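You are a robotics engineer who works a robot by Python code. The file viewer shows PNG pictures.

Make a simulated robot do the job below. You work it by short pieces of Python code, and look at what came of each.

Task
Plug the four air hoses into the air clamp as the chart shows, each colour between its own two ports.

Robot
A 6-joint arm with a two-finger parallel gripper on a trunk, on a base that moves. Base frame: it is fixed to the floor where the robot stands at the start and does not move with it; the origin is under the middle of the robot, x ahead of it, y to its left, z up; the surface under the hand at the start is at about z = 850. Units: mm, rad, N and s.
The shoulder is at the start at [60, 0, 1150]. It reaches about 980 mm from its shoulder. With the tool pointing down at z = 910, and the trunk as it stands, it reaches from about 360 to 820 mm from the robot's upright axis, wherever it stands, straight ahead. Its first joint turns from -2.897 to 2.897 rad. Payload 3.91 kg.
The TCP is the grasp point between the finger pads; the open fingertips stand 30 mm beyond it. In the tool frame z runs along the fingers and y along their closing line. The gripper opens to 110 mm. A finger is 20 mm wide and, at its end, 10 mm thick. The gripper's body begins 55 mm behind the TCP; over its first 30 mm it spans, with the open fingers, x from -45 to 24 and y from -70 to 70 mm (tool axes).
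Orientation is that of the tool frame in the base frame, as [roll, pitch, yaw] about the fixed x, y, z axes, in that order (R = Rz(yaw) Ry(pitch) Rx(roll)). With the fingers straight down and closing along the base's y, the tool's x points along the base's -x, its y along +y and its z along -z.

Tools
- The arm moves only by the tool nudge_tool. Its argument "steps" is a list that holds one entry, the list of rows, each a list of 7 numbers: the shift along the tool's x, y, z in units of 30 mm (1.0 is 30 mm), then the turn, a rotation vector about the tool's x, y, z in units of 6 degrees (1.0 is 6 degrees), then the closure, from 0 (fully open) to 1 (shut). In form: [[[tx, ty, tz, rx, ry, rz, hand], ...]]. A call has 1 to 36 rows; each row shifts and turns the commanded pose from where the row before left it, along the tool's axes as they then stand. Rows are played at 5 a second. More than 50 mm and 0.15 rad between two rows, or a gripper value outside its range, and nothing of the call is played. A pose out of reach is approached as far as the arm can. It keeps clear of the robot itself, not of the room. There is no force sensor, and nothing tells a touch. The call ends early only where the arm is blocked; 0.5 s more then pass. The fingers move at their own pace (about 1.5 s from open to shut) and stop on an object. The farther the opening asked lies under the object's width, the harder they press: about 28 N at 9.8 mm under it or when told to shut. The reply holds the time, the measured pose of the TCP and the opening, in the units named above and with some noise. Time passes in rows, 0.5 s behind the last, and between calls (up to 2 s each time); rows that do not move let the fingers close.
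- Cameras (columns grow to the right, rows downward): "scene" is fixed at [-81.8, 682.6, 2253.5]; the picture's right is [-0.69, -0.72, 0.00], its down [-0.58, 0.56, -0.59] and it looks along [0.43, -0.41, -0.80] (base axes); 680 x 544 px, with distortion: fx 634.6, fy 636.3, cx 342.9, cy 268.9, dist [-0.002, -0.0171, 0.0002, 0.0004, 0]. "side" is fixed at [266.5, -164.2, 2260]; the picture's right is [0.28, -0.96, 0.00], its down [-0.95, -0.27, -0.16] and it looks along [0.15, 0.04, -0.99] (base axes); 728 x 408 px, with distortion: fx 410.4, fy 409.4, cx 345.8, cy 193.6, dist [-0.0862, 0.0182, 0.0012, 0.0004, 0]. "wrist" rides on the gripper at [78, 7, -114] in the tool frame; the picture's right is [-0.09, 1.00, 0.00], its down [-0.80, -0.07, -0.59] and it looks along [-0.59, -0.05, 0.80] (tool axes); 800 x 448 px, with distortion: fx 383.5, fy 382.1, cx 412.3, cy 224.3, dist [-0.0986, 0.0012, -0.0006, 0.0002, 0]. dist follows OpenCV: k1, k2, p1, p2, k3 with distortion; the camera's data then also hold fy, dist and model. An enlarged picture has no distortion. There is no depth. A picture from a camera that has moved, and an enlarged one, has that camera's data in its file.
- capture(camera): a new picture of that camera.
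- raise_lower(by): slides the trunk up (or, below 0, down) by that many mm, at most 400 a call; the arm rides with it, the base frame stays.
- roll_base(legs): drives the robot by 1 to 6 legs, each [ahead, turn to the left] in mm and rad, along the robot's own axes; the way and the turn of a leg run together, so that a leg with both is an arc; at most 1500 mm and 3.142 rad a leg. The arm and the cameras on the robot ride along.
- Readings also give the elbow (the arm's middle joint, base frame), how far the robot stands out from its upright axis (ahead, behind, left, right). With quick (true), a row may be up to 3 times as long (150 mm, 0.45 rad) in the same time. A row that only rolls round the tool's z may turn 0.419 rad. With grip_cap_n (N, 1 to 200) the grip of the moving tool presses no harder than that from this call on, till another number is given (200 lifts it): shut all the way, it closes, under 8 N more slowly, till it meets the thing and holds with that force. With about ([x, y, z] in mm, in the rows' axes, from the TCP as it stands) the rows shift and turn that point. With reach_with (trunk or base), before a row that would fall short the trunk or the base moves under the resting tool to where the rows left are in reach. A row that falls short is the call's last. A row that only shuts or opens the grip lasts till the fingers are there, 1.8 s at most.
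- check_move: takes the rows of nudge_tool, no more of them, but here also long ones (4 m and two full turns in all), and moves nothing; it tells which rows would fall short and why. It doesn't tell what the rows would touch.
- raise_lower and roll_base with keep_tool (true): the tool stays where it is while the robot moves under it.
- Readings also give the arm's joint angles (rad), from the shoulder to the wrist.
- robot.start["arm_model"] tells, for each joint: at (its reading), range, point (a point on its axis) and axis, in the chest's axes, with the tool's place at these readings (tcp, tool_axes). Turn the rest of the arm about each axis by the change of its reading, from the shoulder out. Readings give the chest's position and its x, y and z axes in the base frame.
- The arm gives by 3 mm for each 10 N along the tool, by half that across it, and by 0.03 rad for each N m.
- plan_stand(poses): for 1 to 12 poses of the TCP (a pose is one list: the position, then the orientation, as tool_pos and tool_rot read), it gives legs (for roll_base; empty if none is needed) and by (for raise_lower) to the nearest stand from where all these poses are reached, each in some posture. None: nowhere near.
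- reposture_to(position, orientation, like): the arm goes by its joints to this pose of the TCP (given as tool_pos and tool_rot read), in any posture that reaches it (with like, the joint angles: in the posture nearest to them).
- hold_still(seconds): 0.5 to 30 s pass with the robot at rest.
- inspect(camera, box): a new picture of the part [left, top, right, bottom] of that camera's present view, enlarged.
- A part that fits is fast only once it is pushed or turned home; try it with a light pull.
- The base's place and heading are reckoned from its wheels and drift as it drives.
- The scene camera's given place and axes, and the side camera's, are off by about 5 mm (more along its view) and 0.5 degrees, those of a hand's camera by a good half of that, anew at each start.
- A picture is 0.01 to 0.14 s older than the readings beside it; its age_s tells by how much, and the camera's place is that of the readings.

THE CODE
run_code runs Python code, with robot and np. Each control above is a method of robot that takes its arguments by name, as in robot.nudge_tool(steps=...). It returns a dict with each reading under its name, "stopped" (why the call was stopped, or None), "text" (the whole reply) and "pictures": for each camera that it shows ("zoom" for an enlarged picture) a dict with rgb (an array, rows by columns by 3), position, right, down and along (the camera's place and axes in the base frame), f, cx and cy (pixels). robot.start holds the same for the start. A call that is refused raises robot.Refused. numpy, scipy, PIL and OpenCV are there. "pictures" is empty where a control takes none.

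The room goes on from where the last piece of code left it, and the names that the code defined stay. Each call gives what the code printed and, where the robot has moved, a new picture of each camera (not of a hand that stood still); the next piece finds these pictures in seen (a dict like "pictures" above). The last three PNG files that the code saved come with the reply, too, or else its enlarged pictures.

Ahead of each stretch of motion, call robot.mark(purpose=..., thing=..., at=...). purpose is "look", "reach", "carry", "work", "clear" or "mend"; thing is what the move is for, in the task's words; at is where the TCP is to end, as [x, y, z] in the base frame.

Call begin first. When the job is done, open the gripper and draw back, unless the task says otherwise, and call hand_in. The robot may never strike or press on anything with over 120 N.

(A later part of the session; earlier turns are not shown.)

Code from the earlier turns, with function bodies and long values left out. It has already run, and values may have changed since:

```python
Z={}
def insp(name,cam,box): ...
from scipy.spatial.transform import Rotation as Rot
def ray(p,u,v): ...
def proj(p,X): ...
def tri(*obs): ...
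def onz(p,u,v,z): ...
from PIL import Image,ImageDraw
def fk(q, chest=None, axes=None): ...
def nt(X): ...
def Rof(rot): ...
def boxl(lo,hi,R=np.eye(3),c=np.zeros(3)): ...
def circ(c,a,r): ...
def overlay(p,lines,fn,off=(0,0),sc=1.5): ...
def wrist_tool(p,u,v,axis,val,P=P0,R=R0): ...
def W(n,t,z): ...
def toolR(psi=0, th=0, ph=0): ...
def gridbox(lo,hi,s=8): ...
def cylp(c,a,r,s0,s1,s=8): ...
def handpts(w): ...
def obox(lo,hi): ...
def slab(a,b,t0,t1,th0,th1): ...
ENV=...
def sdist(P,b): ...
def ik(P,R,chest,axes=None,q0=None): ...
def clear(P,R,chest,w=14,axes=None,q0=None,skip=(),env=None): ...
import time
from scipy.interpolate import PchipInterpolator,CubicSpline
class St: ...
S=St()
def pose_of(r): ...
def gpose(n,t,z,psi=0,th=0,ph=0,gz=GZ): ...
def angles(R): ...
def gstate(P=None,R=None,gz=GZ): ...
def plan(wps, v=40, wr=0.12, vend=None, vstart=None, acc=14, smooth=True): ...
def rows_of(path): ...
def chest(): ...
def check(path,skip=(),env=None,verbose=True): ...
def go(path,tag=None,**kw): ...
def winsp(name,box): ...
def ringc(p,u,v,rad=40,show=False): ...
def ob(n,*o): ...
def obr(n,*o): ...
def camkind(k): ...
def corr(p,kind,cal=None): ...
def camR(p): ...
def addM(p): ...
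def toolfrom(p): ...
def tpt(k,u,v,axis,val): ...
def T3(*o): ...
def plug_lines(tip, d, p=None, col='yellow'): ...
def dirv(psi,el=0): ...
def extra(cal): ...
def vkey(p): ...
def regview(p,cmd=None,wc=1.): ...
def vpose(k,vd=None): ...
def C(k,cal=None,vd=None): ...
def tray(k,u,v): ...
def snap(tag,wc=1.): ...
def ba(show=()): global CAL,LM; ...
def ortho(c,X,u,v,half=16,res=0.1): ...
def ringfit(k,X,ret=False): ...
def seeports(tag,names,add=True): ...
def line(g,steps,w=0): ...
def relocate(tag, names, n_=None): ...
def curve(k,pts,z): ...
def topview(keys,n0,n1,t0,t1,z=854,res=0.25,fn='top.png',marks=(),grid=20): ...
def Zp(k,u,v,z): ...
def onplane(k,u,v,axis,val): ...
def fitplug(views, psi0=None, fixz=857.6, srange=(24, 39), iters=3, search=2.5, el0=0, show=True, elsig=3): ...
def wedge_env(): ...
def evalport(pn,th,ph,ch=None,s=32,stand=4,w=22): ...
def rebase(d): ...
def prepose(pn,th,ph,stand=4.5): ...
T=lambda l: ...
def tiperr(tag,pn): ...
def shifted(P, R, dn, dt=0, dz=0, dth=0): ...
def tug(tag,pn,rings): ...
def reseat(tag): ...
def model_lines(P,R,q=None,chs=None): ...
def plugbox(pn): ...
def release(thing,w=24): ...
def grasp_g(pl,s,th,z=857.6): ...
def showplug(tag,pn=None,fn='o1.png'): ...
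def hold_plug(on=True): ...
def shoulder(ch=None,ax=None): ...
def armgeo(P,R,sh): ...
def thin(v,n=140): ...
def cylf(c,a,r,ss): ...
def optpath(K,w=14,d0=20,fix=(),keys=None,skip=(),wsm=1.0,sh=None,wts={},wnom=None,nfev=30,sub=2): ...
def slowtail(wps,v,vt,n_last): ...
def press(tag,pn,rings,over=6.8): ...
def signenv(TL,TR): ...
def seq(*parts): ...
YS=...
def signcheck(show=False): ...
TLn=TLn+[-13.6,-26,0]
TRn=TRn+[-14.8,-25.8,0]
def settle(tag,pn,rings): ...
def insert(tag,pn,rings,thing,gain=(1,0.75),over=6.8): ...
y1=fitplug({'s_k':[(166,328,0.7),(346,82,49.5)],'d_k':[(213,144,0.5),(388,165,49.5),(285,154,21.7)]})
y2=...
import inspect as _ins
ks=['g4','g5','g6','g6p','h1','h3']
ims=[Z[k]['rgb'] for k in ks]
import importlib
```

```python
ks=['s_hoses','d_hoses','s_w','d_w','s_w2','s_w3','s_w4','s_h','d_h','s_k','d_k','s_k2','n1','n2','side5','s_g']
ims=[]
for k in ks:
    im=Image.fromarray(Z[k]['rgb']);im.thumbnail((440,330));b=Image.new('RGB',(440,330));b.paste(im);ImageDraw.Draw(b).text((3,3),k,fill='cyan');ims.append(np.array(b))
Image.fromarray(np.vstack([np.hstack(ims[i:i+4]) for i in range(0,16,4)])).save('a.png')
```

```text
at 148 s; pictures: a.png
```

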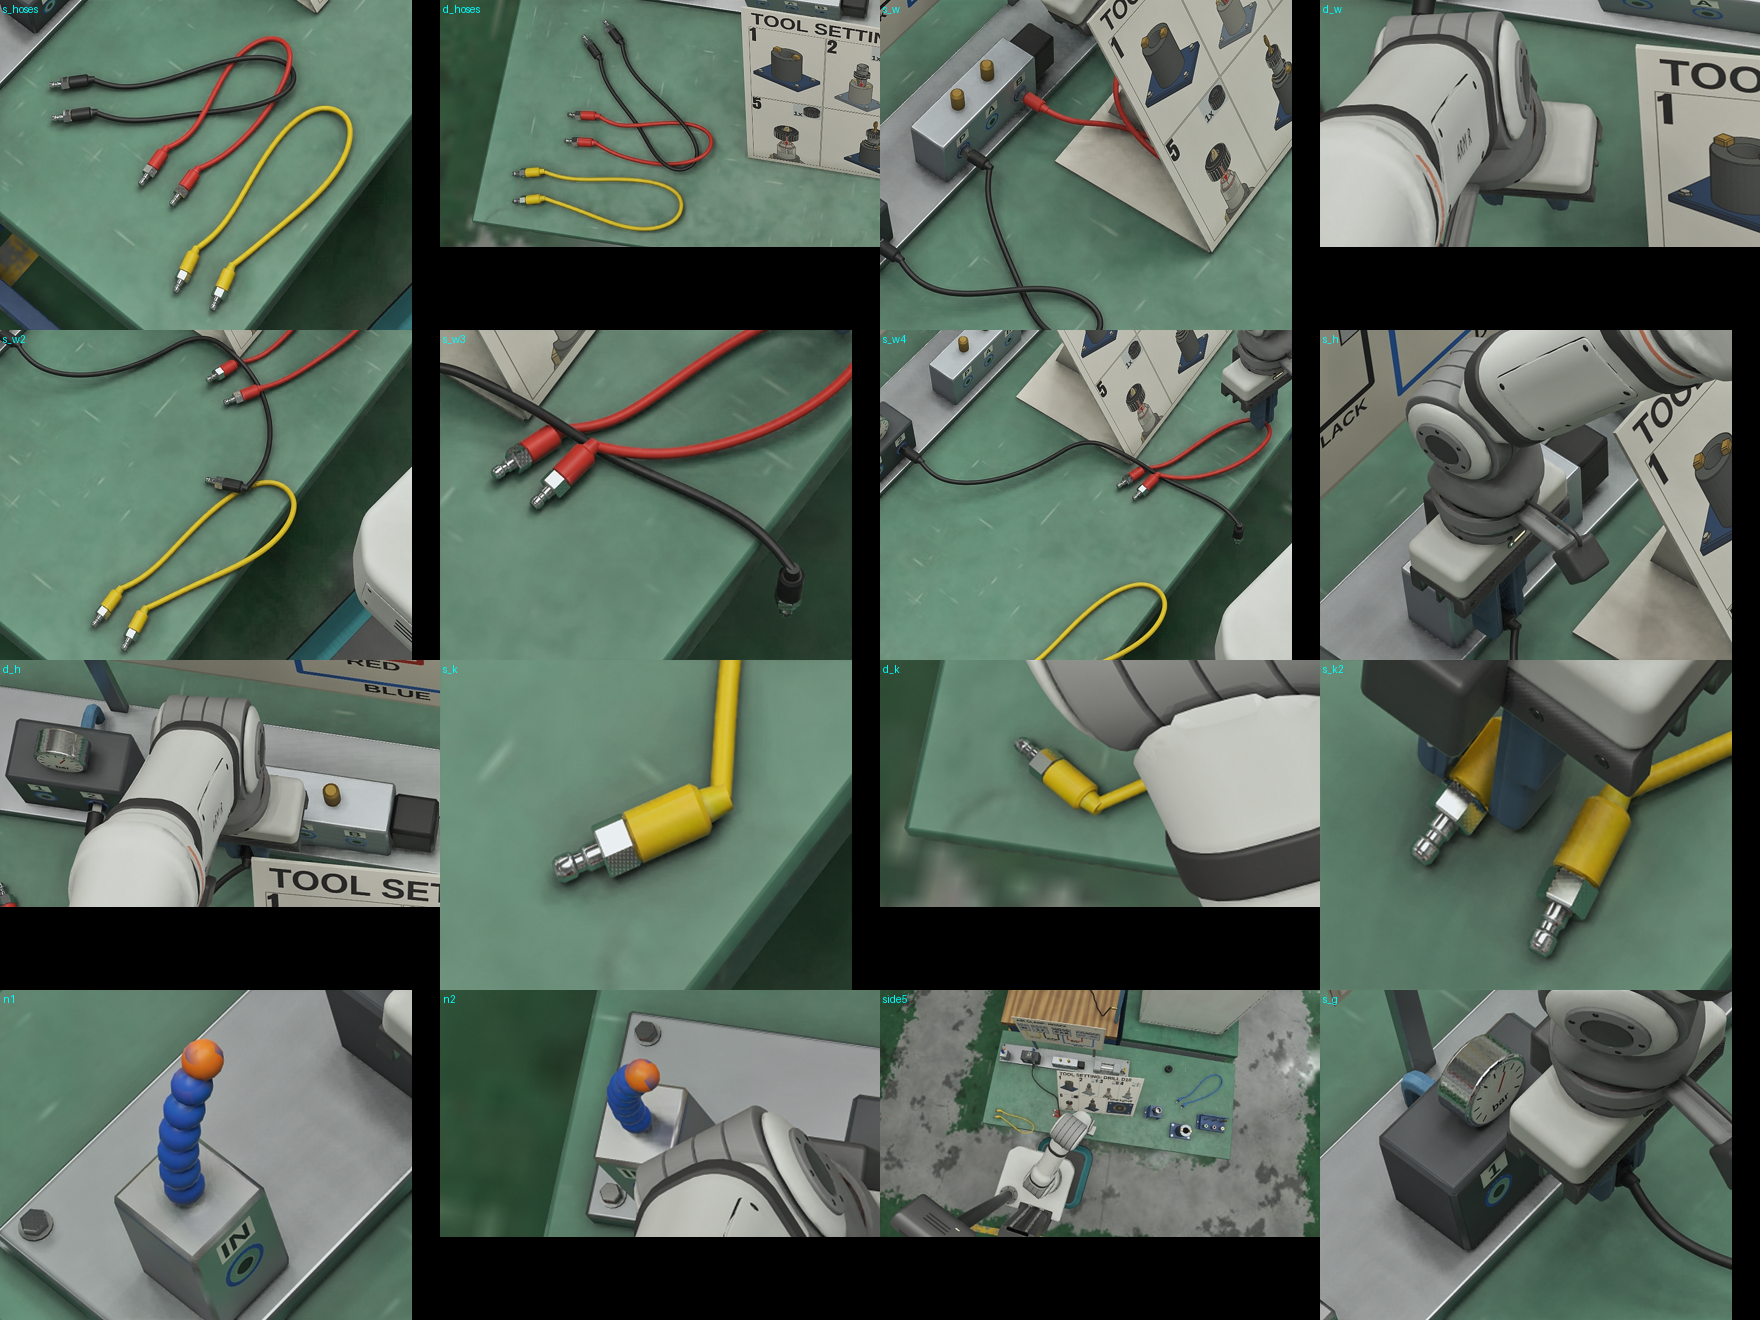

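```python
from scipy.linalg import cho_factor,cho_solve
from scipy.interpolate import splprep,splev
import copy
def skew(v):
    o=np.zeros(v.shape[:-1]+(3,3));o[...,0,1]=-v[...,2];o[...,0,2]=v[...,1];o[...,1,0]=v[...,2];o[...,1,2]=-v[...,0];o[...,2,0]=-v[...,1];o[...,2,1]=v[...,0];return o
def resamp(P,N):
    P=np.array(P,float);tck,_=splprep(P.T,s=0,k=3);Q=np.array(splev(np.linspace(0,1,800),tck)).T;s=np.r_[0,np.cumsum(np.linalg.norm(np.diff(Q,axis=0),axis=1))]
    return np.array([np.interp(np.linspace(0,s[-1],N+1),s,Q[:,k]) for k in range(Q.shape[1])]).T
PAR=dict(EI=1500.,gj=1.0,rho=2.5e-4,wp=0.15,mu=0.6,kp=0.5,Fs=50.,kc=0.6)
class Rod:
    # nodes: tip0, back0, hose..., back1, tip1 (rail frame)
    def __init__(s,pts,h0,h1,N=30):
        H=resamp(pts,N);d=lambda h:np.array([np.cos(np.radians(h)),np.sin(np.radians(h))])
        X=np.vstack([H[0]+50*d(h0),H,H[-1]+50*d(h1)]);D=np.diff(X,axis=0);s.l=np.linalg.norm(D,axis=1)
        s.R=Rot.from_euler('z',np.arctan2(D[:,1],D[:,0])[:,None]).as_matrix();s.p=np.r_[X[0],854.]
        s.Q=s.R[:-1].transpose(0,2,1)@s.R[1:];s.n=len(s.l);A=[];r=[];w=[];sv=[];c=np.r_[0,np.cumsum(s.l)]
        for i in range(s.n):
            if i in(0,s.n-1):
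                fr=np.array([8,19,28,38,47])/50;rr=[3.3,7,7,7,4];ww=np.array([.15,.35,.25,.2,.05])*PAR['wp']
                if i:fr=1-fr
            else:
                m=int(np.ceil(s.l[i]/5));fr=(np.arange(m)+.5)/m;rr=[3]*m;ww=[PAR['rho']*s.l[i]/m]*m
            for f_,a,b in zip(fr,rr,ww):
                row=np.zeros(s.n+1);row[i]=1-f_;row[i+1]=f_;A.append(row);r.append(a);w.append(b);sv.append(c[i]+f_*s.l[i])
        s.A,s.r,s.w,s.sv=map(np.array,(A,r,w,sv));s.B=np.cumsum(s.A[:,::-1],axis=1)[:,::-1][:,1:];s.fix={};s.c=c
    def X(s):return s.p+np.vstack([[0,0,0],np.cumsum(s.R[:,:,0]*s.l[:,None],axis=0)])
    def plug(s,e):
        X=s.X();b,t=(X[1],X[0]) if e==0 else(X[-2],X[-1]);d=(t-b)/50;return np.r_[t-34*d,np.degrees(np.arctan2(d[1],d[0])),np.degrees(np.arcsin(d[2]))]
    def grip(s,e):
        g=s.plug(e);i=0 if e==0 else -1;Rg=Rot.from_euler('z',g[3],degrees=True).as_matrix();Rl=Rg.T@s.R[i]
        x=np.array([-1. if e==0 else 1,0,0]);y=Rl[:,1]-x*(x@Rl[:,1]);y/=np.linalg.norm(y);s.off=np.c_[x,y,np.cross(x,y)];s.fix[e]=None;s.ge=e;s.aim(np.r_[g[:4],0,0]);return np.r_[g[:4],0,0]
    def aim(s,g):
        Rg=(Rot.from_euler('z',g[3],degrees=True)*Rot.from_euler('x',-g[5],degrees=True)*Rot.from_euler('y',g[4],degrees=True)).as_matrix()
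        s.fix[s.ge]=(np.array(g[:3])-16*Rg[:,0],Rg@s.off)
def sdbox(V,b):
    c,h,R=b;L=(V-c)@R;q=np.abs(L)-h;o=np.maximum(q,0);do=np.linalg.norm(o,axis=1);ins=do==0
    g=o/(do[:,None]+1e-12);g[ins]=np.eye(3)[q[ins].argmax(1)];return np.where(ins,q.max(1),do),(g*np.sign(L))@R.T
def sdcyl(V,c,r,z1):
    d=V[:,:2]-c;rr=np.linalg.norm(d,axis=1)+1e-9;q=np.c_[rr-r,V[:,2]-z1];o=np.maximum(q,0);do=np.linalg.norm(o,axis=1);ins=do==0
    g=o/(do[:,None]+1e-12);g[ins]=np.eye(2)[q[ins].argmax(1)];return np.where(ins,q.max(1),do),np.c_[d/rr[:,None]*g[:,:1],g[:,1]]
SB=slab((-151,852),(0.5,1116),-210,210,0,4);SP=obox((-151,-210,845),(41,210,853.3))
_e=np.array([207,63.])/np.hypot(207,63)
def sdrib(V,t0):
    q=np.c_[(V[:,0]-32)*_e[0]+(V[:,2]-853)*_e[1],np.abs(V[:,1]-t0)-2];o=np.maximum(q,0);do=np.linalg.norm(o,axis=1);ins=do==0
    g=o/(do[:,None]+1e-12);g[ins]=np.eye(2)[q[ins].argmax(1)];d=np.where(ins,q.max(1),do);d[(V[:,0]<-151+(V[:,2]-852)*.574)|(V[:,2]>1060)]=99
    return d,np.c_[g[:,0]*_e[0],g[:,1]*np.sign(V[:,1]-t0),g[:,0]*_e[1]]
STAT={k:ENV[k] for k in['valve','reg','cyl','rail','solen']}
STAT['tab']=obox((283,-1005,700),(856,425,850.5));STAT['stand']=obox((448,-560,840),(512,-500,925));STAT['rod']=obox((675,-342,875),(715,-315,905));STAT['rack']=obox((428,-962,840),(512,-795,885));STAT['plugP']=ENV['plugP']
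class Sim:
    def __init__(s,rods,sign=None,stat=None):s.rods=rods;s.sign=None if sign is None else np.array(sign,float);s.stat=dict(stat or STAT);s.signfix=None;s.log=[];s.F={}
    def step(s,its=8):
        rods=s.rods;offs=np.r_[0,np.cumsum([3+3*r.n for r in rods])];nd=offs[-1]+3
        V0=np.vstack([r.A@r.X() for r in rods]);rad=np.concatenate([r.r for r in rods]);wt=np.concatenate([r.w for r in rods]);M=len(V0);mo=np.r_[0,np.cumsum([len(r.r) for r in rods])]
        sv=np.concatenate([r.sv+2000*i for i,r in enumerate(rods)]);s0=None if s.sign is None else s.sign.copy();kc=PAR['kc'];mu=PAR['mu'];fn_prev={}
        if s.signfix is not None:s.sign=np.array(s.signfix,float)
        for it in range(its):
            H=np.zeros((nd,nd));g=np.zeros(nd);J=np.zeros((M,3,nd));V=np.vstack([r.A@r.X() for r in rods])
            for a,r in enumerate(rods):
                o=offs[a];D=r.R[:,:,0]*r.l[:,None];K=-skew(D);J[mo[a]:mo[a+1],:,o:o+3]=np.eye(3)
                J[mo[a]:mo[a+1],:,o+3:offs[a+1]]=(r.B[:,None,:,None]*K.transpose(1,0,2)[None]).reshape(-1,3,3*r.n)
                th=Rot.from_matrix(r.Q.transpose(0,2,1)@r.R[:-1].transpose(0,2,1)@r.R[1:]).as_rotvec();kb=PAR['EI']/r.l[1]
                for i in range(r.n-1):
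                    if i in(0,r.n-2):
                        ta,tb=r.R[i,:,0],r.R[i+1,:,0];q=Rot.from_matrix(r.R[i].T@r.R[i+1]).as_quat();tw=2*np.arctan(q[0]/q[3]);u=(ta+tb)/max(0.3,1+ta@tb)
                        cr=np.cross(ta,tb);an=np.arccos(np.clip(ta@tb,-1,1));kk=kb*PAR['gj']*.5;lim=max(0,an-1.9)*30
                        m=kk*tw*u+cr/(np.linalg.norm(cr)+1e-9)*(PAR['kp']*an+lim);Kk=kk*np.outer(u,u)+(PAR['kp']+(30 if lim else 0))*np.eye(3)
                    else:
                        kv=kb*np.array([PAR['gj'],1,1]);m=r.R[i+1]@(kv*th[i]);Kk=(r.R[i+1]*kv)@r.R[i+1].T
                    j=o+3+3*i;g[j:j+3]-=m;g[j+3:j+6]+=m;H[j:j+3,j:j+3]+=Kk;H[j+3:j+6,j+3:j+6]+=Kk;H[j:j+3,j+3:j+6]-=Kk;H[j+3:j+6,j:j+3]-=Kk
                X=r.X()
                for e,(b,Rt) in r.fix.items():
                    nb=1 if e==0 else r.n-1;Jb=np.zeros((3,nd));Jb[:,o:o+3]=np.eye(3);Jb[:,o+3:o+3+3*nb]=K[:nb].transpose(1,0,2).reshape(3,-1)
                    g+=5*Jb.T@(X[nb]-b);H+=5*Jb.T@Jb;i=0 if e==0 else r.n-1;j=o+3+3*i;g[j:j+3]+=2e4*Rot.from_matrix(r.R[i]@Rt.T).as_rotvec();H[j:j+3,j:j+3]+=2e4*np.eye(3)
                    s.F['end%d%d'%(a,e)]=5*(X[nb]-b)
                ii=np.arange(o+3,offs[a+1]);H[ii,ii]+=3
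            Fv=np.zeros((M,3));Fv[:,2]=wt;cv=PAR['rho']*0.03;Fv+=cv*(V-V0);g+=np.einsum('mij,mi->j',J,Fv);Jf=J.reshape(-1,nd);H+=(cv*3)*Jf.T@Jf
            con=[]
            def add(name,d,nrm,Jr=None,dv=None,idx=None):
                idx=np.arange(M) if idx is None else idx;k=np.where(d<rad[idx]+0.15)[0]
                if len(k):con.append((name,idx[k],rad[idx[k]]-d[k],nrm[k],J[idx[k]]-(0 if Jr is None else Jr(k)),(V-V0)[idx[k]]-(0 if dv is None else dv[k])))
            lo,hi=V.min(0)-10,V.max(0)+10
            for nm_,b in s.stat.items():
                e=np.abs(b[2])@b[1]
                if np.all(b[0]+e>lo) and np.all(b[0]-e<hi):add(nm_,*sdbox(V,b))
            add('nut',*sdcyl(V,np.array([753,-598.]),19,874))
            if s.sign is not None:
                Rs=Rot.from_euler('z',s.sign[2]).as_matrix();Vl=(V-np.r_[s.sign[:2],0])@Rs;arm=np.c_[-(V[:,1]-s.sign[1]),V[:,0]-s.sign[0],np.zeros(M)];ds=s.sign-s0;dv=np.r_[ds[:2],0]+arm*ds[2]
                def Js(k):
                    o_=np.zeros((len(k),3,nd));o_[:,0,-3]=1;o_[:,1,-2]=1;o_[:,:,-1]=arm[k];return o_
                for nm_,(d,nr) in[('sboard',sdbox(Vl,SB)),('splate',sdbox(Vl,SP)),('srib1',sdrib(Vl,128)),('srib2',sdrib(Vl,-128))]:add(nm_,d,nr@Rs.T,Js,dv)
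                if s.signfix is None:
                    for c in[(-130,150),(-130,-150),(20,150),(20,-150)]:
                        c=Rs[:2,:2]@c;Jc=np.array([[1,0,-c[1]],[0,1,c[0]]]);u=Jc@ds;w=PAR['Fs']/4/max(np.linalg.norm(u),0.01);g[-3:]+=w*Jc.T@u;H[-3:,-3:]+=w*Jc.T@Jc
                else:H[-3:,-3:]+=1e9*np.eye(3)
            else:H[-3:,-3:]+=np.eye(3)
            Dm=np.linalg.norm(V[:,None]-V[None],axis=2)-rad[None];Dm[np.abs(sv[:,None]-sv[None])<45]=99;jn=Dm.argmin(1);k=np.where(Dm[np.arange(M),jn]<rad+2)[0]
            if len(k):
                j=jn[k];jp,jm=np.minimum(j+1,M-1),np.maximum(j-1,0);T=V[jp]-V[jm];ln=np.linalg.norm(T,axis=1);T/=ln[:,None];dd=V[k]-V[j];al=np.clip((dd*T).sum(1),-3,3)*(ln<13);dd-=T*al[:,None];d=np.linalg.norm(dd,axis=1)+1e-9
                add('self',d-rad[j],dd/d[:,None],lambda q:J[j[q]],(V-V0)[j],k)
            s.F={k:v for k,v in s.F.items() if k.startswith('end')}
            for nm_,idx,pen,nr,Jc,u in con:
                Jn=np.einsum('mi,mij->mj',nr,Jc);k_=kc*(0.15 if nm_ in('tab','splate') else 1);pe=pen+0.15
                fn=k_*np.where(pe<0.3,pe*pe/0.6,pe-0.15);kt=k_*np.minimum(1,pe/0.3+0.05);g-=fn@Jn;H+=(Jn*kt[:,None]).T@Jn
                fl=np.minimum(fn,s.fn.get(nm_,np.zeros(M))[idx]*1.5+2*wt[idx]) if hasattr(s,'fn') else fn*0
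                Pj=np.eye(3)-nr[:,:,None]*nr[:,None,:];ut=np.einsum('mij,mj->mi',Pj,u);w=mu*fl/np.maximum(np.linalg.norm(ut,axis=1),0.03);Jt=(Pj@Jc)
                g+=np.einsum('mij,mi->j',Jt,ut*w[:,None]);Jw=(Jt*np.sqrt(w)[:,None,None]).reshape(-1,nd);H+=Jw.T@Jw
                s.F[nm_]=-(fn[:,None]*nr-w[:,None]*ut).sum(0);z=np.zeros(M);z[idx]=fn;fn_prev[nm_]=z
            dx=-cho_solve(cho_factor(H+1e-7*np.eye(nd)),g);mx=np.abs(Jf@dx).max();dx*=min(1,2.0/(mx+1e-9))
            for a,r in enumerate(rods):
                o=offs[a];r.p=r.p+dx[o:o+3];r.R=Rot.from_rotvec(dx[o+3:offs[a+1]].reshape(-1,3)).as_matrix()@r.R
            if s.sign is not None and s.signfix is None:s.sign=s.sign+dx[-3:]
            if mx<0.01:break
        s.fn=fn_prev
    def settle(s,n=15):
        for i in range(n):s.step()
    def rec(s):s.log.append(([r.X() for r in s.rods],None if s.sign is None else s.sign.copy(),{k:v.copy() for k,v in s.F.items()}))
    def move(s,r,g0,wps,ds=2.5):
        X=np.array([g0]+[list(w) for w in wps],float);d=np.maximum(np.linalg.norm(np.diff(X[:,:3],axis=0),axis=1),np.linalg.norm(np.diff(X[:,3:],axis=0),axis=1)*0.6)+1e-3;c=np.r_[0,np.cumsum(d)];f=PchipInterpolator(c,X)
        for u in np.linspace(0,c[-1],int(c[-1]/ds)+2):r.aim(f(u));s.step();s.rec()
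        return X[-1]
def draw(sim,idx,box=(280,870,-1000,100),res=1.3,cols=('deepskyblue','red','white'),extra=()):
    n0,n1,t0,t1=box;im=Image.new('RGB',(int((t1-t0)/res),int((n1-n0)/res)),(30,50,40));d=ImageDraw.Draw(im);px=lambda p:((t1-p[1])/res,(n1-p[0])/res)
    for k,(c,h,R) in sim.stat.items():d.polygon([px(c+R@(h*[a,b,0])) for a,b in[(1,1),(1,-1),(-1,-1),(-1,1)]],outline='gray')
    u=px((753,-598));d.ellipse([u[0]-19/res,u[1]-19/res,u[0]+19/res,u[1]+19/res],outline='white')
    for q,i in enumerate(idx):
        Xs,sg,_=sim.log[i];last=q==len(idx)-1
        if sg is not None and(last or q==0):
            Rs=Rot.from_euler('z',sg[2]).as_matrix()[:2,:2];m=lambda p:px(sg[:2]+Rs@p);cl='wheat' if last else(110,100,80)
            d.polygon([m(p) for p in[(41,210),(41,-210),(-151,-210),(-151,210)]],outline=cl)
            for t in(128,-128):d.line([m((32,t)),m((-151,t))],fill=cl,width=2)
        for X,cl in zip(Xs,cols):
            for a in range(len(X)-1):
                hz=int(np.clip((X[a,2]-856)*4,0,255));d.line([px(X[a]),px(X[a+1])],fill=cl if hz<25 else((hz,200,255-hz) if cl!='red' else(255,120,hz)),width=(2 if last else 1)+(2 if a in(0,len(X)-2) else 0))
    for e in extra:d.line([px(p) for p in e],fill='yellow')
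    return im
topview(['d_hoses','s_hoses'],280,640,-20,420,z=853.5,res=0.6,fn='b.png',grid=50)
```

```text
at 148 s; pictures: b.png
```

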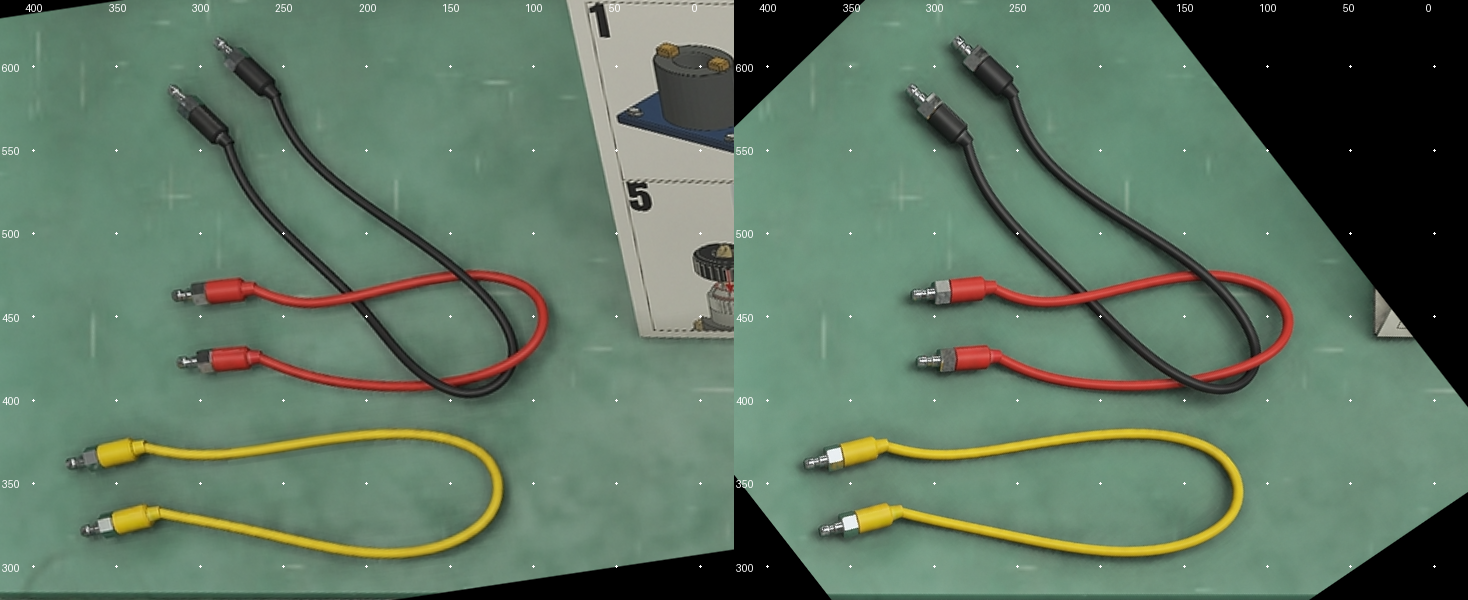

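```python
f1=lambda L:[(640-.6*v,420-.6*u) for u,v in L]
YP=f1([(148,447),(200,454),(260,450),(330,440),(400,434),(460,444),(492,467),(498,492),(485,525),(440,548),(385,553),(310,541),(230,526),(162,512)])
RP=f1([(256,288),(290,299),(330,301),(390,290),(450,276),(495,275),(530,290),(544,317),(530,349),(490,372),(440,383),(380,386),(320,376),(262,356)])
BP=[(880-.8*v,-300-.8*u) for u,v in[(498,354),(540,333),(575,292),(610,236),(655,182),(705,148),(748,139),(780,155),(790,188),(775,232),(735,277),(670,322),(600,361),(535,387)]]
for P_ in(YP,RP,BP):print(Rod(P_,90,90).c[-1]-100)
print(y1,y2)
Ynow=[(720-.6*v,440-.6*u) for u,v in[(122,150),(143,230),(155,330),(170,420),(200,465),(240,480),(285,460),(310,390),(315,280),(322,180)]]
def simY(**kw):
    PAR.update(kw);r=Rod(YP,92,100,N=24);s=Sim([r]);s.settle(20);g=r.grip(0);s.rec()
    g=s.move(r,g,[(372,335,885,85,0,0),(500,280,905,45,0,0),(600,232,897,3,0,0),(645,227.3,892,0,0,0)],ds=4);print(kw,r.plug(1).round(),s.F['end00'].round(2));n1=len(s.log)-1
    g=r.grip(1);g=s.move(r,g,[(g[0]+10,g[1],885,g[3]-5,0,0),(480,357,905,30,0,0),(600,357,897,3,0,0),(645,357.3,892,0,0,0)],ds=4)
    return draw(s,[0,n1,-1],box=(280,680,80,420),res=1.0,extra=[Ynow,[(305,338),(330,381)]]),r
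t0=time.time();o=[simY(EI=e,wp=w)[0] for e,w in[(300,.15),(1000,.15),(3000,.15),(1000,.3)]];print(time.time()-t0)
Image.fromarray(np.hstack([np.array(i) for i in o])).save('a.png')
```

```text
449.75474159443047
377.3009725247935
600.3880641290789
(array([309. , 418.3, 856.8]), array([-0.2,  1. , -0. ]), np.float64(91.90570637957944), np.float64(-1.5069737496262527)) (array([273.8, 423.5, 855.6]), array([ 0.4,  0.9, -0.1]), np.float64(60.06707183609775), np.float64(-2.9694376260533697))
{'EI': 300, 'wp': 0.15} [331. 339. 857.  88.  -1.] [-4.5  0.4  1.5]
{'EI': 1000, 'wp': 0.15} [338. 339. 857. 116.  -1.] [-4.6  0.4  1.5]
{'EI': 3000, 'wp': 0.15} [349. 334. 857. 151.  -1.] [-4.6  0.4  1.5]
{'EI': 1000, 'wp': 0.3} [334. 338. 857.  97.  -2.] [-4.6  0.4  1.4]
27.401753902435303
at 148 s; pictures: a.png
```

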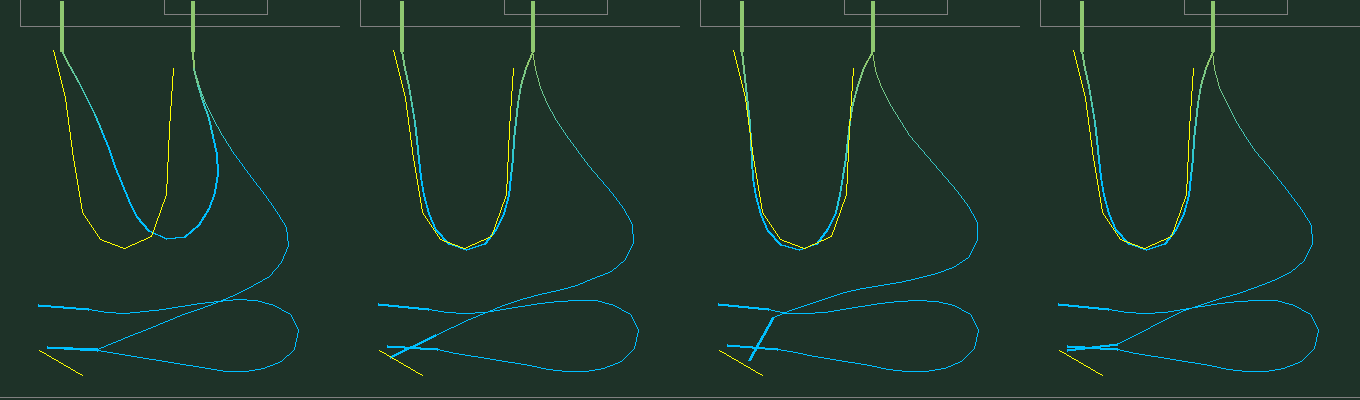

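```python
def signpose(TL,TR):
    a=np.array(TL[:2]);b=np.array(TR[:2]);return np.r_[(a+b)/2,-np.arctan2((a-b)[0],(a-b)[1])]
SG0=signpose((588.8,33.8),(582.4,-385.7));SGN=signpose(TLn,TRn);print(SG0,SGN)
_g=Rod.grip
def grip2(s,e):
    s.r[slice(0,1) if e==0 else slice(-5,-4)]=-50;return _g(s,e)
Rod.grip=grip2
for i in range(32,48):print(i,gstate(*S.log[i][:2]))
print(YS)
def simR(sign,**kw):
    PAR.update(kw);P_=np.array(RP);c=P_[7];Q=(P_-c)@np.array([[0,-1],[1,0.]]);Q=Q+(np.array([549,237])-Q[0])
    r=Rod(Q,31,20,N=22);s=Sim([r],sign);s.settle(20);g=r.grip(0);s.rec()
    g=s.move(r,g,[(570,240,900,28,0,0),(610,120,935,10,0,0),(622,-10,925,0,0,0),(626,-42,897,0,0,0),(645,-42.7,892,0,0,0)],ds=4);print(kw,r.plug(1).round());n1=len(s.log)-1
    g=r.grip(1);g=s.move(r,g,[(g[0],g[1],890,g[3],0,0),(612,120,935,30,0,5),(617,-14,940,-25,0,13),(617,-108,915,-25,0,16),(626,-182,893,0,0,17),(645,-182.9,892,0,0,17)],ds=3);s.settle(10);s.rec()
    print(s.sign,{k:v.round(2) for k,v in s.F.items()})
    return draw(s,[0,n1,-1],box=(340,720,-260,320),res=1.0,cols=('red',)),s
t0=time.time();oR=[simR(SGN,EI=1000,wp=.25,Fs=50),simR(SG0+[-10,-26,0.03],EI=1000,wp=.25,Fs=1.),simR(SG0+[-10,-26,0.03],EI=1000,wp=.25,Fs=2.5)];print(time.time()-t0)
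Image.fromarray(np.hstack([np.array(i[0]) for i in oR])).save('a.png')
```

```text
[ 585.6 -175.9   -0. ] [ 569.5 -230.1    0. ]
32 [562.6 245.4 857.6  31.5  15.   -0. ]
33 [562.6 245.4 857.6  31.5  15.   -0. ]
34 [625.1 -42.3 893.5   0.1  15.   -0. ]
35 [634.8 -42.2 892.6   0.1  15.   -0. ]
36 [648.6 -42.2 893.2   0.1  14.   -0. ]
37 [638.9 -42.3 893.6   0.1  15.5  -0. ]
38 [642.2 -42.3 893.6   0.1  15.   -0. ]
39 [605.8 207.  857.3 100.4  15.   -0. ]
40 [605.8 207.  857.3 100.4  15.   -0. ]
41 [616.6 -13.8 939.7 -25.   15.8  13.1]
42 [ 617.5 -107.4  914.2  -25.6   17.    16. ]
43 [ 625.7 -182.3  892.5    0.1   15.    17. ]
44 [ 635.1 -183.8  891.5    0.1   15.    17. ]
45 [ 648.9 -183.8  891.5    0.1   14.    17. ]
46 [ 639.8 -183.2  891.5    0.1   15.5   17. ]
47 [ 643.1 -183.2  891.5    0.1   15.    17. ]
[[ 600.   110.   950.     8.    15.     0. ]
 [ 604.4   80.1  948.2   -1.8   15.3    3.8]
 [ 608.8   49.7  946.2  -11.    15.6    7.3]
 [ 612.9   18.4  943.5  -18.9   15.7   10.5]
 [ 616.6  -13.8  939.7  -25.    15.8   13.1]
 [ 619.6  -46.4  934.   -28.6   15.9   14.8]
 [ 620.9  -78.3  925.5  -28.7   16.    15.5]
 [ 617.5 -107.4  914.2  -25.6   17.    16. ]
 [ 614.3 -133.7  902.6  -19.7   18.4   16.9]
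 [ 616.2 -158.2  894.2  -11.1   18.7   17.6]
 [ 625.7 -182.3  892.5    0.1   15.    17. ]]
{'EI': 1000, 'wp': 0.25, 'Fs': 50} [573. 265. 857.  81.  -2.]
[ 569.5 -230.1    0. ] {'end00': array([-0.2,  0. , -0.2]), 'end01': array([-0.8,  0.6, -0.3]), 'valve': array([0.6, 0. , 0. ]), 'cyl': array([ 0.5,  0. , -0. ]), 'srib1': array([-0.1, -0.7, -0.1]), 'self': array([-0.,  0., -0.])}
{'EI': 1000, 'wp': 0.25, 'Fs': 1.0} [573. 265. 857.  81.  -2.]
[ 575.3 -202.6    0. ] {'end00': array([-0.2, -0. , -0.4]), 'end01': array([-0.7,  0.6, -0.2]), 'valve': array([0.6, 0. , 0. ]), 'cyl': array([ 0.5, -0. , -0. ]), 'srib1': array([-0.2, -0.5, -0. ])}
{'EI': 1000, 'wp': 0.25, 'Fs': 2.5} [573. 265. 857.  81.  -2.]
[ 575.6 -202.     0. ] {'end00': array([-0.2, -0. , -0.4]), 'end01': array([-0.7,  0.6, -0.2]), 'valve': array([0.6, 0. , 0. ]), 'cyl': array([ 0.5, -0. , -0. ]), 'srib1': array([-0.2, -0.5,  0. ])}
45.66788458824158
at 148 s; pictures: a.png
```

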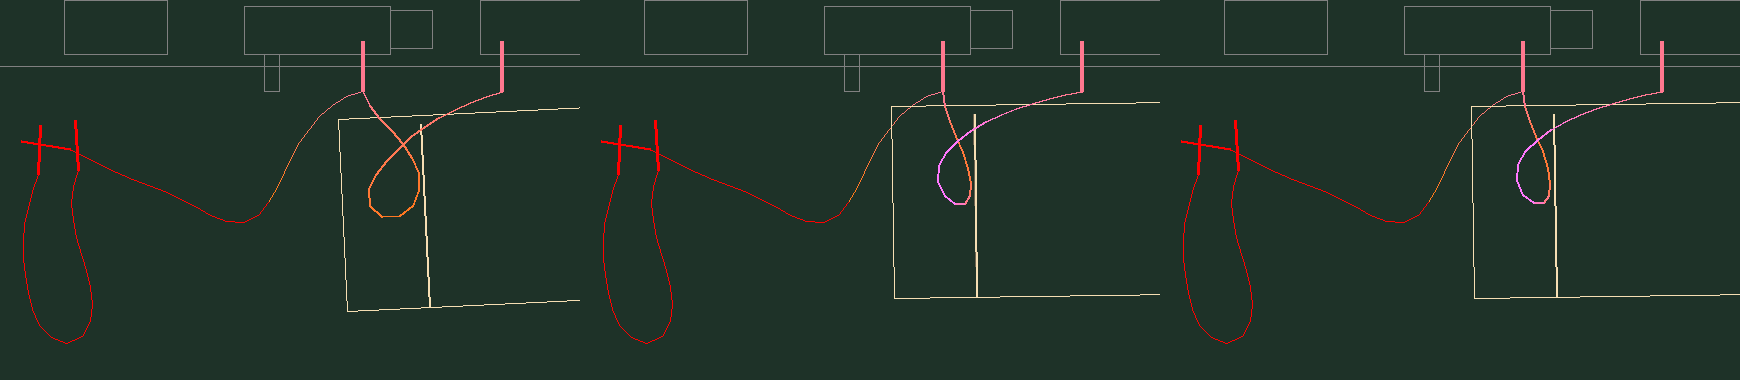

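```python
RED=copy.deepcopy(oR[0][1].rods[0])
def grip2(s,e):
    s.r[slice(0,2) if e==0 else slice(-5,-3)]=-50;return _g(s,e)
Rod.grip=grip2
RED.r[:2]=-50;RED.r[-5:-3]=-50
def fmax(s,i0=0):
    o={}
    for i,(_,_,Fd) in enumerate(s.log[i0:]):
        for k,v in Fd.items():
            if k not in('tab','self'):o[k]=max(o.get(k,0),round(float(np.linalg.norm(v[:2])),2))
    return o
def simB1(wps,e=0,**kw):
    PAR.update(kw);r=Rod(BP,137,137,N=30);s=Sim([r],SGN);s.settle(15);g=r.grip(e);s.rec()
    g=s.move(r,g,wps,ds=4);s.settle(10);s.rec();print(r.plug(1-e).round(),fmax(s),s.sign.round(2));return s
def show(sims,box=(400,870,-960,-230),res=1.3,k=5,fn='a.png',per=3):
    ims=[np.array(draw(s,list(np.linspace(0,len(s.log)-1,k).astype(int)),box=box,res=res)) for s in sims]
    while len(ims)%per and len(ims)>per:ims.append(ims[0]*0)
    Image.fromarray(np.vstack([np.hstack(ims[i:i+per]) for i in range(0,len(ims),per)])).save(fn)
END=[(622,-310,900,5,0,0),(627,-293,893,0,0,0),(645,-292.7,892,0,0,0)]
t0=time.time()
sA=simB1([(578,-670,885,130,0,0),(620,-520,905,60,0,0),(630,-400,905,25,0,0)]+END,EI=1000,wp=.25,Fs=.5)
sB=simB1([(578,-670,900,130,0,0),(600,-600,1100,100,0,0),(640,-450,1100,40,0,0),(640,-330,1000,10,0,0)]+END)
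sC=simB1([(578,-670,885,130,0,0),(620,-520,905,60,0,0),(630,-400,905,25,0,0)]+END,EI=2500,wp=.2)
print(time.time()-t0);show([sA,sB,sC])
```

```text
[ 540. -713.  857.   70.   -2.] {'end00': 0.32, 'nut': 0.29} [ 569.5 -230.1    0.1]
[ 554. -716.  857.  109.   -2.] {'end00': 0.67, 'nut': 1.37} [ 569.5 -230.1    0.1]
[ 494. -700.  857.  161.   -1.] {'end00': 0.56, 'nut': 0.45} [ 569.5 -230.1    0.1]
22.133135557174683
at 148 s; pictures: a.png
```

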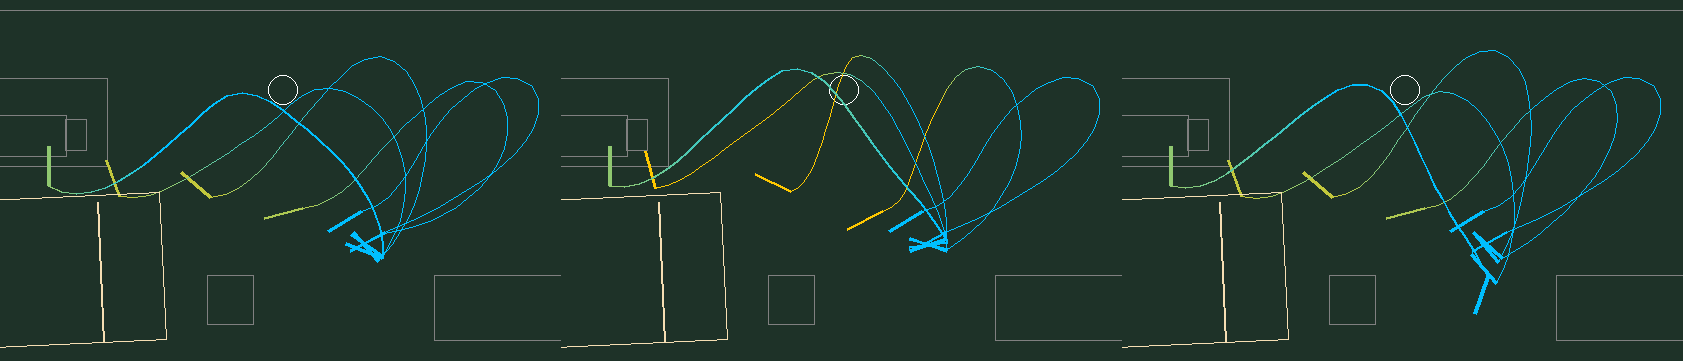

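```python
ENDA=[(622,-100,935,0,0,0),(624,-20,915,0,0,0),(627,2,894,0,0,0),(645,2.1,892,0,0,0)]
t0=time.time()
sA=simB1([(552,-700,890,130,0,0),(580,-560,920,70,0,0),(630,-400,930,20,0,0),(630,-250,935,0,0,0)]+ENDA,e=1,EI=1000,wp=.25,Fs=.5)
sB=simB1([(552,-700,900,130,0,0),(560,-620,1100,90,0,0),(620,-450,1150,30,0,0),(630,-250,1100,0,0,0)]+[(625,-60,1000,0,0,0)]+ENDA[1:],e=1)
sC=simB1([(552,-700,890,130,0,0),(580,-560,920,70,0,0),(630,-400,930,20,0,0),(630,-250,935,0,0,0)]+ENDA,e=1,EI=2500,wp=.2,Fs=1.2)
print(time.time()-t0);show([sA,sB,sC],box=(380,870,-960,40),res=1.2,k=7,per=2)
```

```text
[ 585. -685.  857.  124.   -3.] {'end01': 1221.67, 'nut': 31.35, 'cyl': 14.64, 'rod': 0.61} [ 569.5 -230.1    0.1]
[ 573. -673.  857.  -12.   -4.] {'end01': 867.09, 'rack': 0.27, 'stand': 58.69, 'sboard': 0.38, 'srib2': 3.32} [ 554.  -203.7    0. ]
[ 568. -663.  860.   91.  -17.] {'end01': 1290.49, 'nut': 22.51, 'cyl': 16.45} [ 569.5 -230.1    0.1]
49.376670122146606
at 148 s; pictures: a.png
```

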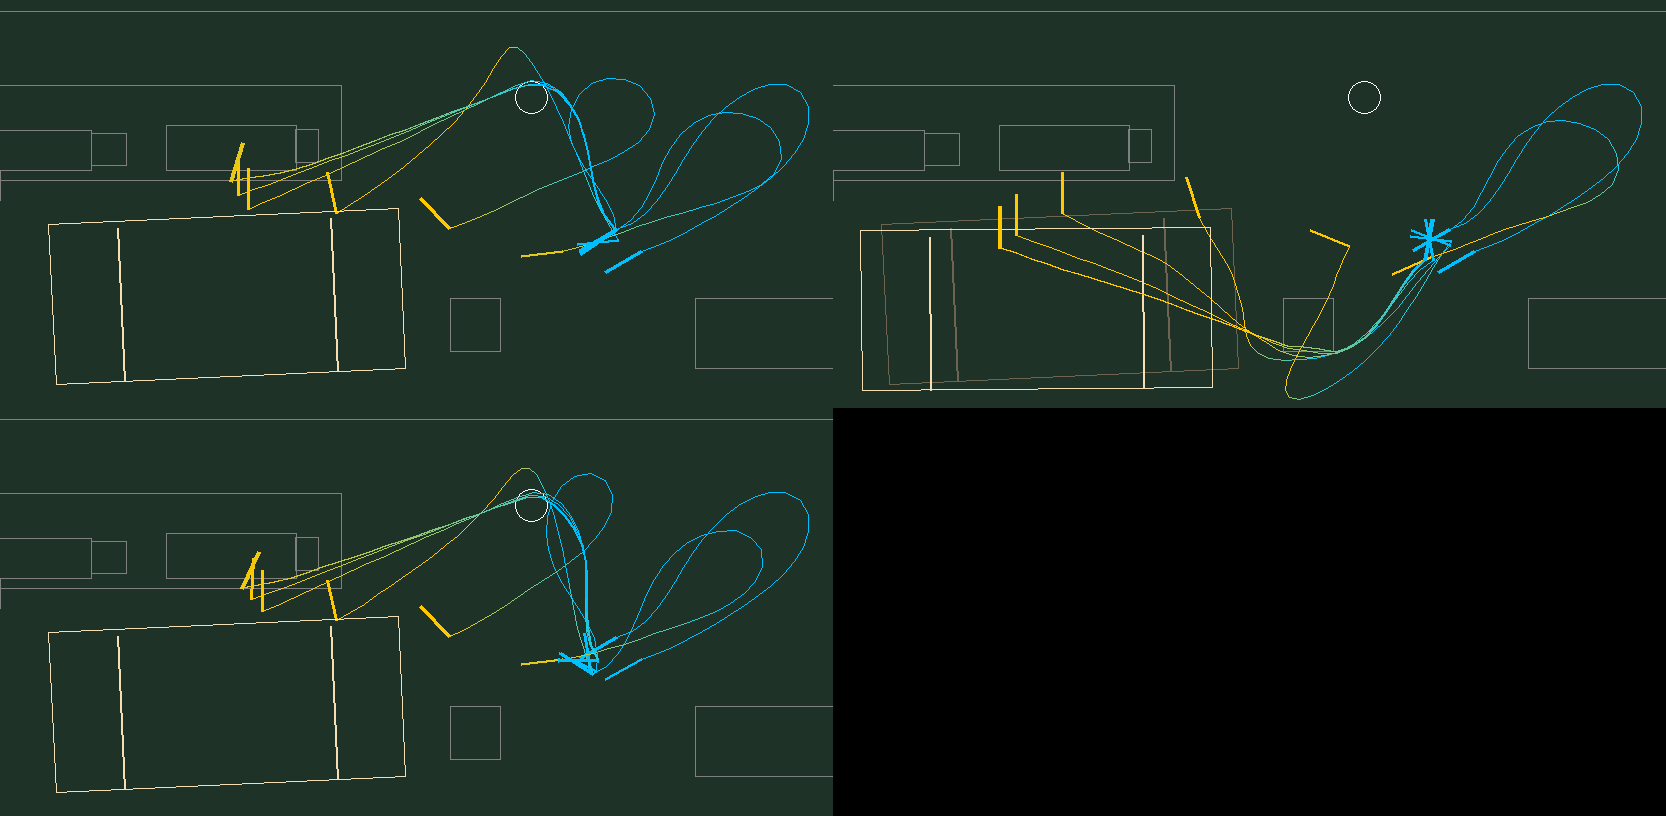

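```python
import textwrap
src=textwrap.dedent(_ins.getsource(Sim.step)) if True else None
src=src.replace("    for it in range(its):","""    st0=[(r.p.copy(),r.R.copy()) for r in rods]
    if getattr(s,'vel',None) is not None:
        for r,(dp,dw) in zip(rods,s.vel[0]):r.p=r.p+dp*.8;r.R=Rot.from_rotvec(dw*.8).as_matrix()@r.R
        if s.sign is not None and s.signfix is None:s.sign=s.sign+s.vel[1]*.8
    for it in range(its):""")
src=src.replace("H[ii,ii]+=3","H[ii,ii]+=3+np.repeat(r.l,3)*max([0]+[np.linalg.norm(s.F['end%d%d'%(a,e)]) for e in r.fix])")
src=src.replace("    s.fn=fn_prev","    s.fn=fn_prev;s.vel=([(r.p-p,Rot.from_matrix(r.R@R.transpose(0,2,1)).as_rotvec()) for r,(p,R) in zip(rods,st0)],None if s0 is None else s.sign-s0)")
src=src.replace("np.linalg.norm(ut,axis=1),0.03)","np.linalg.norm(ut,axis=1),max(0.03,1.0*0.4**it))").replace("its=8","its=10")
SRC=src;_d={};exec(src,globals(),_d);Sim.step=_d['step']
t0=time.time()
sA=simB1([(552,-700,890,130,0,0),(580,-560,920,70,0,0),(630,-400,930,20,0,0),(630,-250,935,0,0,0)]+ENDA,e=1,EI=1000,wp=.25,Fs=.5)
sB=simB1([(552,-700,900,130,0,0),(600,-640,1100,90,0,0),(660,-450,1200,30,0,0),(650,-250,1130,0,0,0)]+[(625,-60,1000,0,0,0)]+ENDA[1:],e=1)
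print(time.time()-t0);show([sA,sB],box=(380,870,-960,40),res=1.2,k=7,per=2)
def simY(**kw):
    PAR.update(kw);r=Rod(YP,92,80,N=24);s=Sim([r]);s.settle(20);g=r.grip(0);s.rec()
    g=s.move(r,g,[(372,335,885,85,0,0),(500,280,905,45,0,0),(600,232,897,3,0,0),(645,227.3,892,0,0,0)],ds=4);print(kw,r.plug(1).round(),s.F['end00'].round(2));n1=len(s.log)-1
    g=r.grip(1);g=s.move(r,g,[(g[0]+10,g[1],885,g[3]-5,0,0),(480,357,905,30,0,0),(600,357,897,3,0,0),(645,357.3,892,0,0,0)],ds=4)
    return draw(s,[0,n1,-1],box=(280,680,80,420),res=1.0,extra=[Ynow,[(305,338),(330,381)]]),r
o=[simY(EI=e,wp=w)[0] for e,w in[(500,.15),(1000,.15),(1000,.3),(2000,.3)]];print(time.time()-t0)
Image.fromarray(np.hstack([np.array(i) for i in o])).save('b.png')
```

```text
[ 571. -578.  857. -101.   -5.] {'end01': 0.33, 'nut': 0.19, 'splate': 0, 'srib2': 0.93} [ 569.5 -230.1    0.1]
[ 589. -368.  860.  -87.   -3.] {'end01': 0.23, 'srib2': 0.34, 'sboard': 0.08, 'splate': 0.28, 'srib1': 0.23} [ 569.4 -230.2    0.1]
49.57469606399536
{'EI': 500, 'wp': 0.15} [338. 338. 857.  93.  -1.] [-0.1 -0.  -0.2]
{'EI': 1000, 'wp': 0.15} [344. 339. 857. 122.  -0.] [-0.1  0.  -0.2]
{'EI': 1000, 'wp': 0.3} [341. 338. 857. 102.  -2.] [-0.1  0.  -0.3]
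{'EI': 2000, 'wp': 0.3} [347. 339. 857. 131.  -2.] [-0.1  0.  -0.3]
86.15565824508667
at 148 s; pictures: a.png, b.png
```

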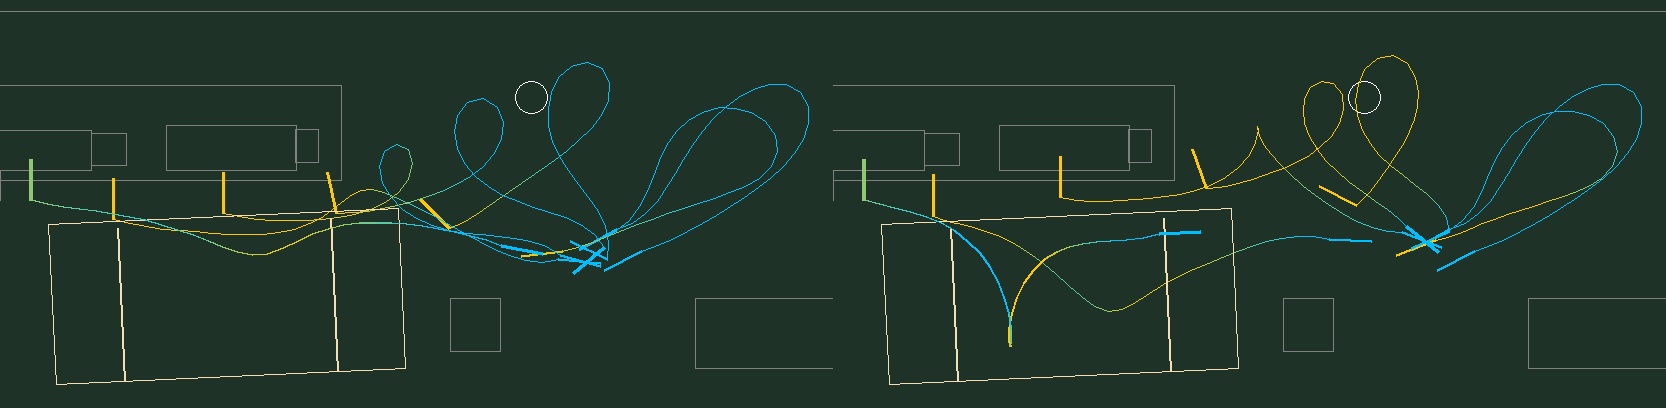

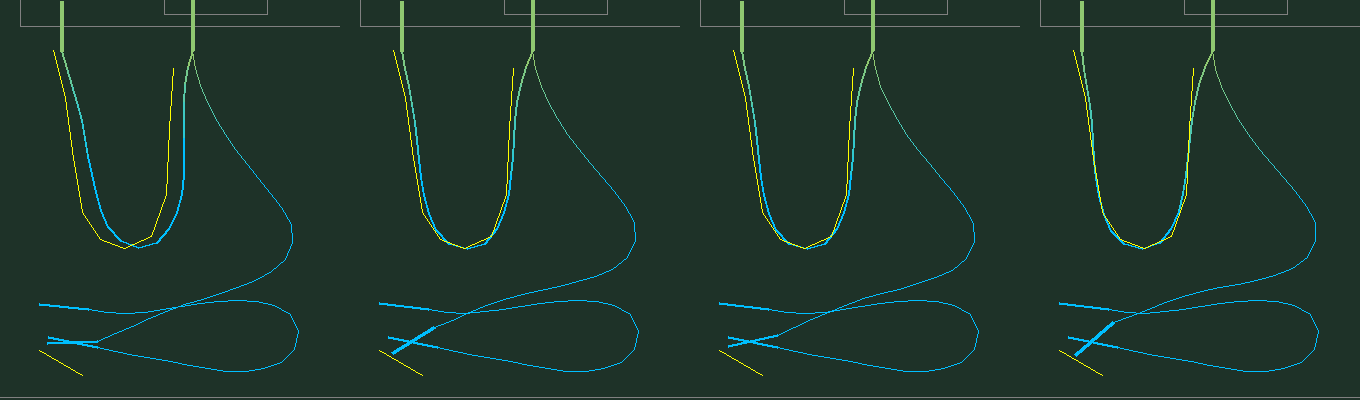

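```python
def signF(s):return sum([v for k,v in s.F.items() if k in('sboard','splate','srib1','srib2')],np.zeros(3))
def slide(s,wps,ds=3):
    X=np.array([s.sign]+[list(w) for w in wps],float);d=np.linalg.norm(np.diff(X[:,:2],axis=0),axis=1)+1e-3;c=np.r_[0,np.cumsum(d)];f=PchipInterpolator(c,X)
    for u in np.linspace(0,c[-1],int(c[-1]/ds)+2):s.signfix=f(u);s.step();s.rec()
    s.vel=None;s.settle(6);s.rec()
PAR.update(EI=1000,wp=.2,Fs=.5)
P_=np.array(BP);a=np.radians(-137);Q=(P_-P_[0])@np.array([[np.cos(a),np.sin(a)],[-np.sin(a),np.cos(a)]])+[590,-160]
r=Rod(Q,0,0,N=30);s=Sim([r],None);s.stat['tab']=obox((0,-1005,700),(856,425,850.5));s.settle(10)
g=r.grip(0);s.move(r,g,[(606,-200,895,0,0,0),(620,-292,893,0,0,0),(645,-292.7,892,0,0,0)],ds=5)
g=r.grip(1);s.move(r,g,[(g[0],g[1],895,0,0,0),(620,2,893,0,0,0),(645,2,892,0,0,0)],ds=5);s.settle(10)
s.rec();BLUE=copy.deepcopy(r);print(r.X().min(0))
s.log=[];s.sign=SG0+[-110,0,0];s.vel=None;s.fn={};sims=[]
for dn,dt in[(-60,0),(-45,0),(-30,0),(-15,0),(0,0),(-30,0),(-45,0),(-60,0),(-30,25),(-30,-25)]:
    slide(s,[SG0+[dn,dt,0]]);print(dn,dt,signF(s).round(2),{k:v.round(2).tolist() for k,v in s.F.items() if k[0]=='s'},r.X().max(0).round());sims.append(draw(s,[-1],box=(340,720,-420,100),res=1.5))
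Image.fromarray(np.vstack([np.hstack([np.array(i) for i in sims[j:j+5]]) for j in(0,5)])).save('a.png')
```

```text
[ 385.5 -292.7  853.5]
-60 0 [-0.1  0.1 -0.1] {'splate': [-0.03, -0.0, -0.09], 'srib1': [-0.04, 0.06, 0.0]} [679.   2. 892.]
-45 0 [-0.5 -0.1 -0.2] {'sboard': [-0.44, -0.05, 0.09], 'splate': [-0.07, -0.03, -0.34]} [679.   2. 892.]
-30 0 [-0.5 -0.1 -0.3] {'sboard': [-0.55, -0.05, 0.16], 'splate': [0.04, -0.05, -0.42]} [679.   2. 892.]
-15 0 [-0.5 -0.1 -0.2] {'sboard': [-0.56, -0.03, 0.22], 'splate': [0.09, -0.05, -0.47]} [679.   2. 892.]
0 0 [-0.5 -0.  -0.3] {'sboard': [-0.57, -0.01, 0.25], 'splate': [0.09, -0.04, -0.51]} [679.   2. 892.]
-30 0 [-0.4 -0.  -0.2] {'sboard': [-0.41, -0.03, 0.29], 'splate': [0.02, -0.01, -0.49]} [679.   2. 892.]
-45 0 [-0.4 -0.  -0.2] {'sboard': [-0.31, -0.03, 0.26], 'splate': [-0.07, -0.01, -0.44]} [679.   2. 892.]
-60 0 [-0.1  0.1 -0.1] {'splate': [-0.02, -0.01, -0.09], 'srib1': [-0.03, 0.07, -0.01]} [679.   2. 892.]
-30 25 [-0.5 -0.2 -0.3] {'sboard': [-0.58, -0.06, 0.21], 'splate': [0.03, -0.1, -0.5]} [679.   2. 892.]
-30 -25 [-0.3  0.2 -0.2] {'sboard': [-0.14, 0.04, 0.1], 'splate': [-0.04, 0.02, -0.23], 'srib1': [-0.11, 0.18, -0.02]} [679.   2. 892.]
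at 148 s; pictures: a.png
```

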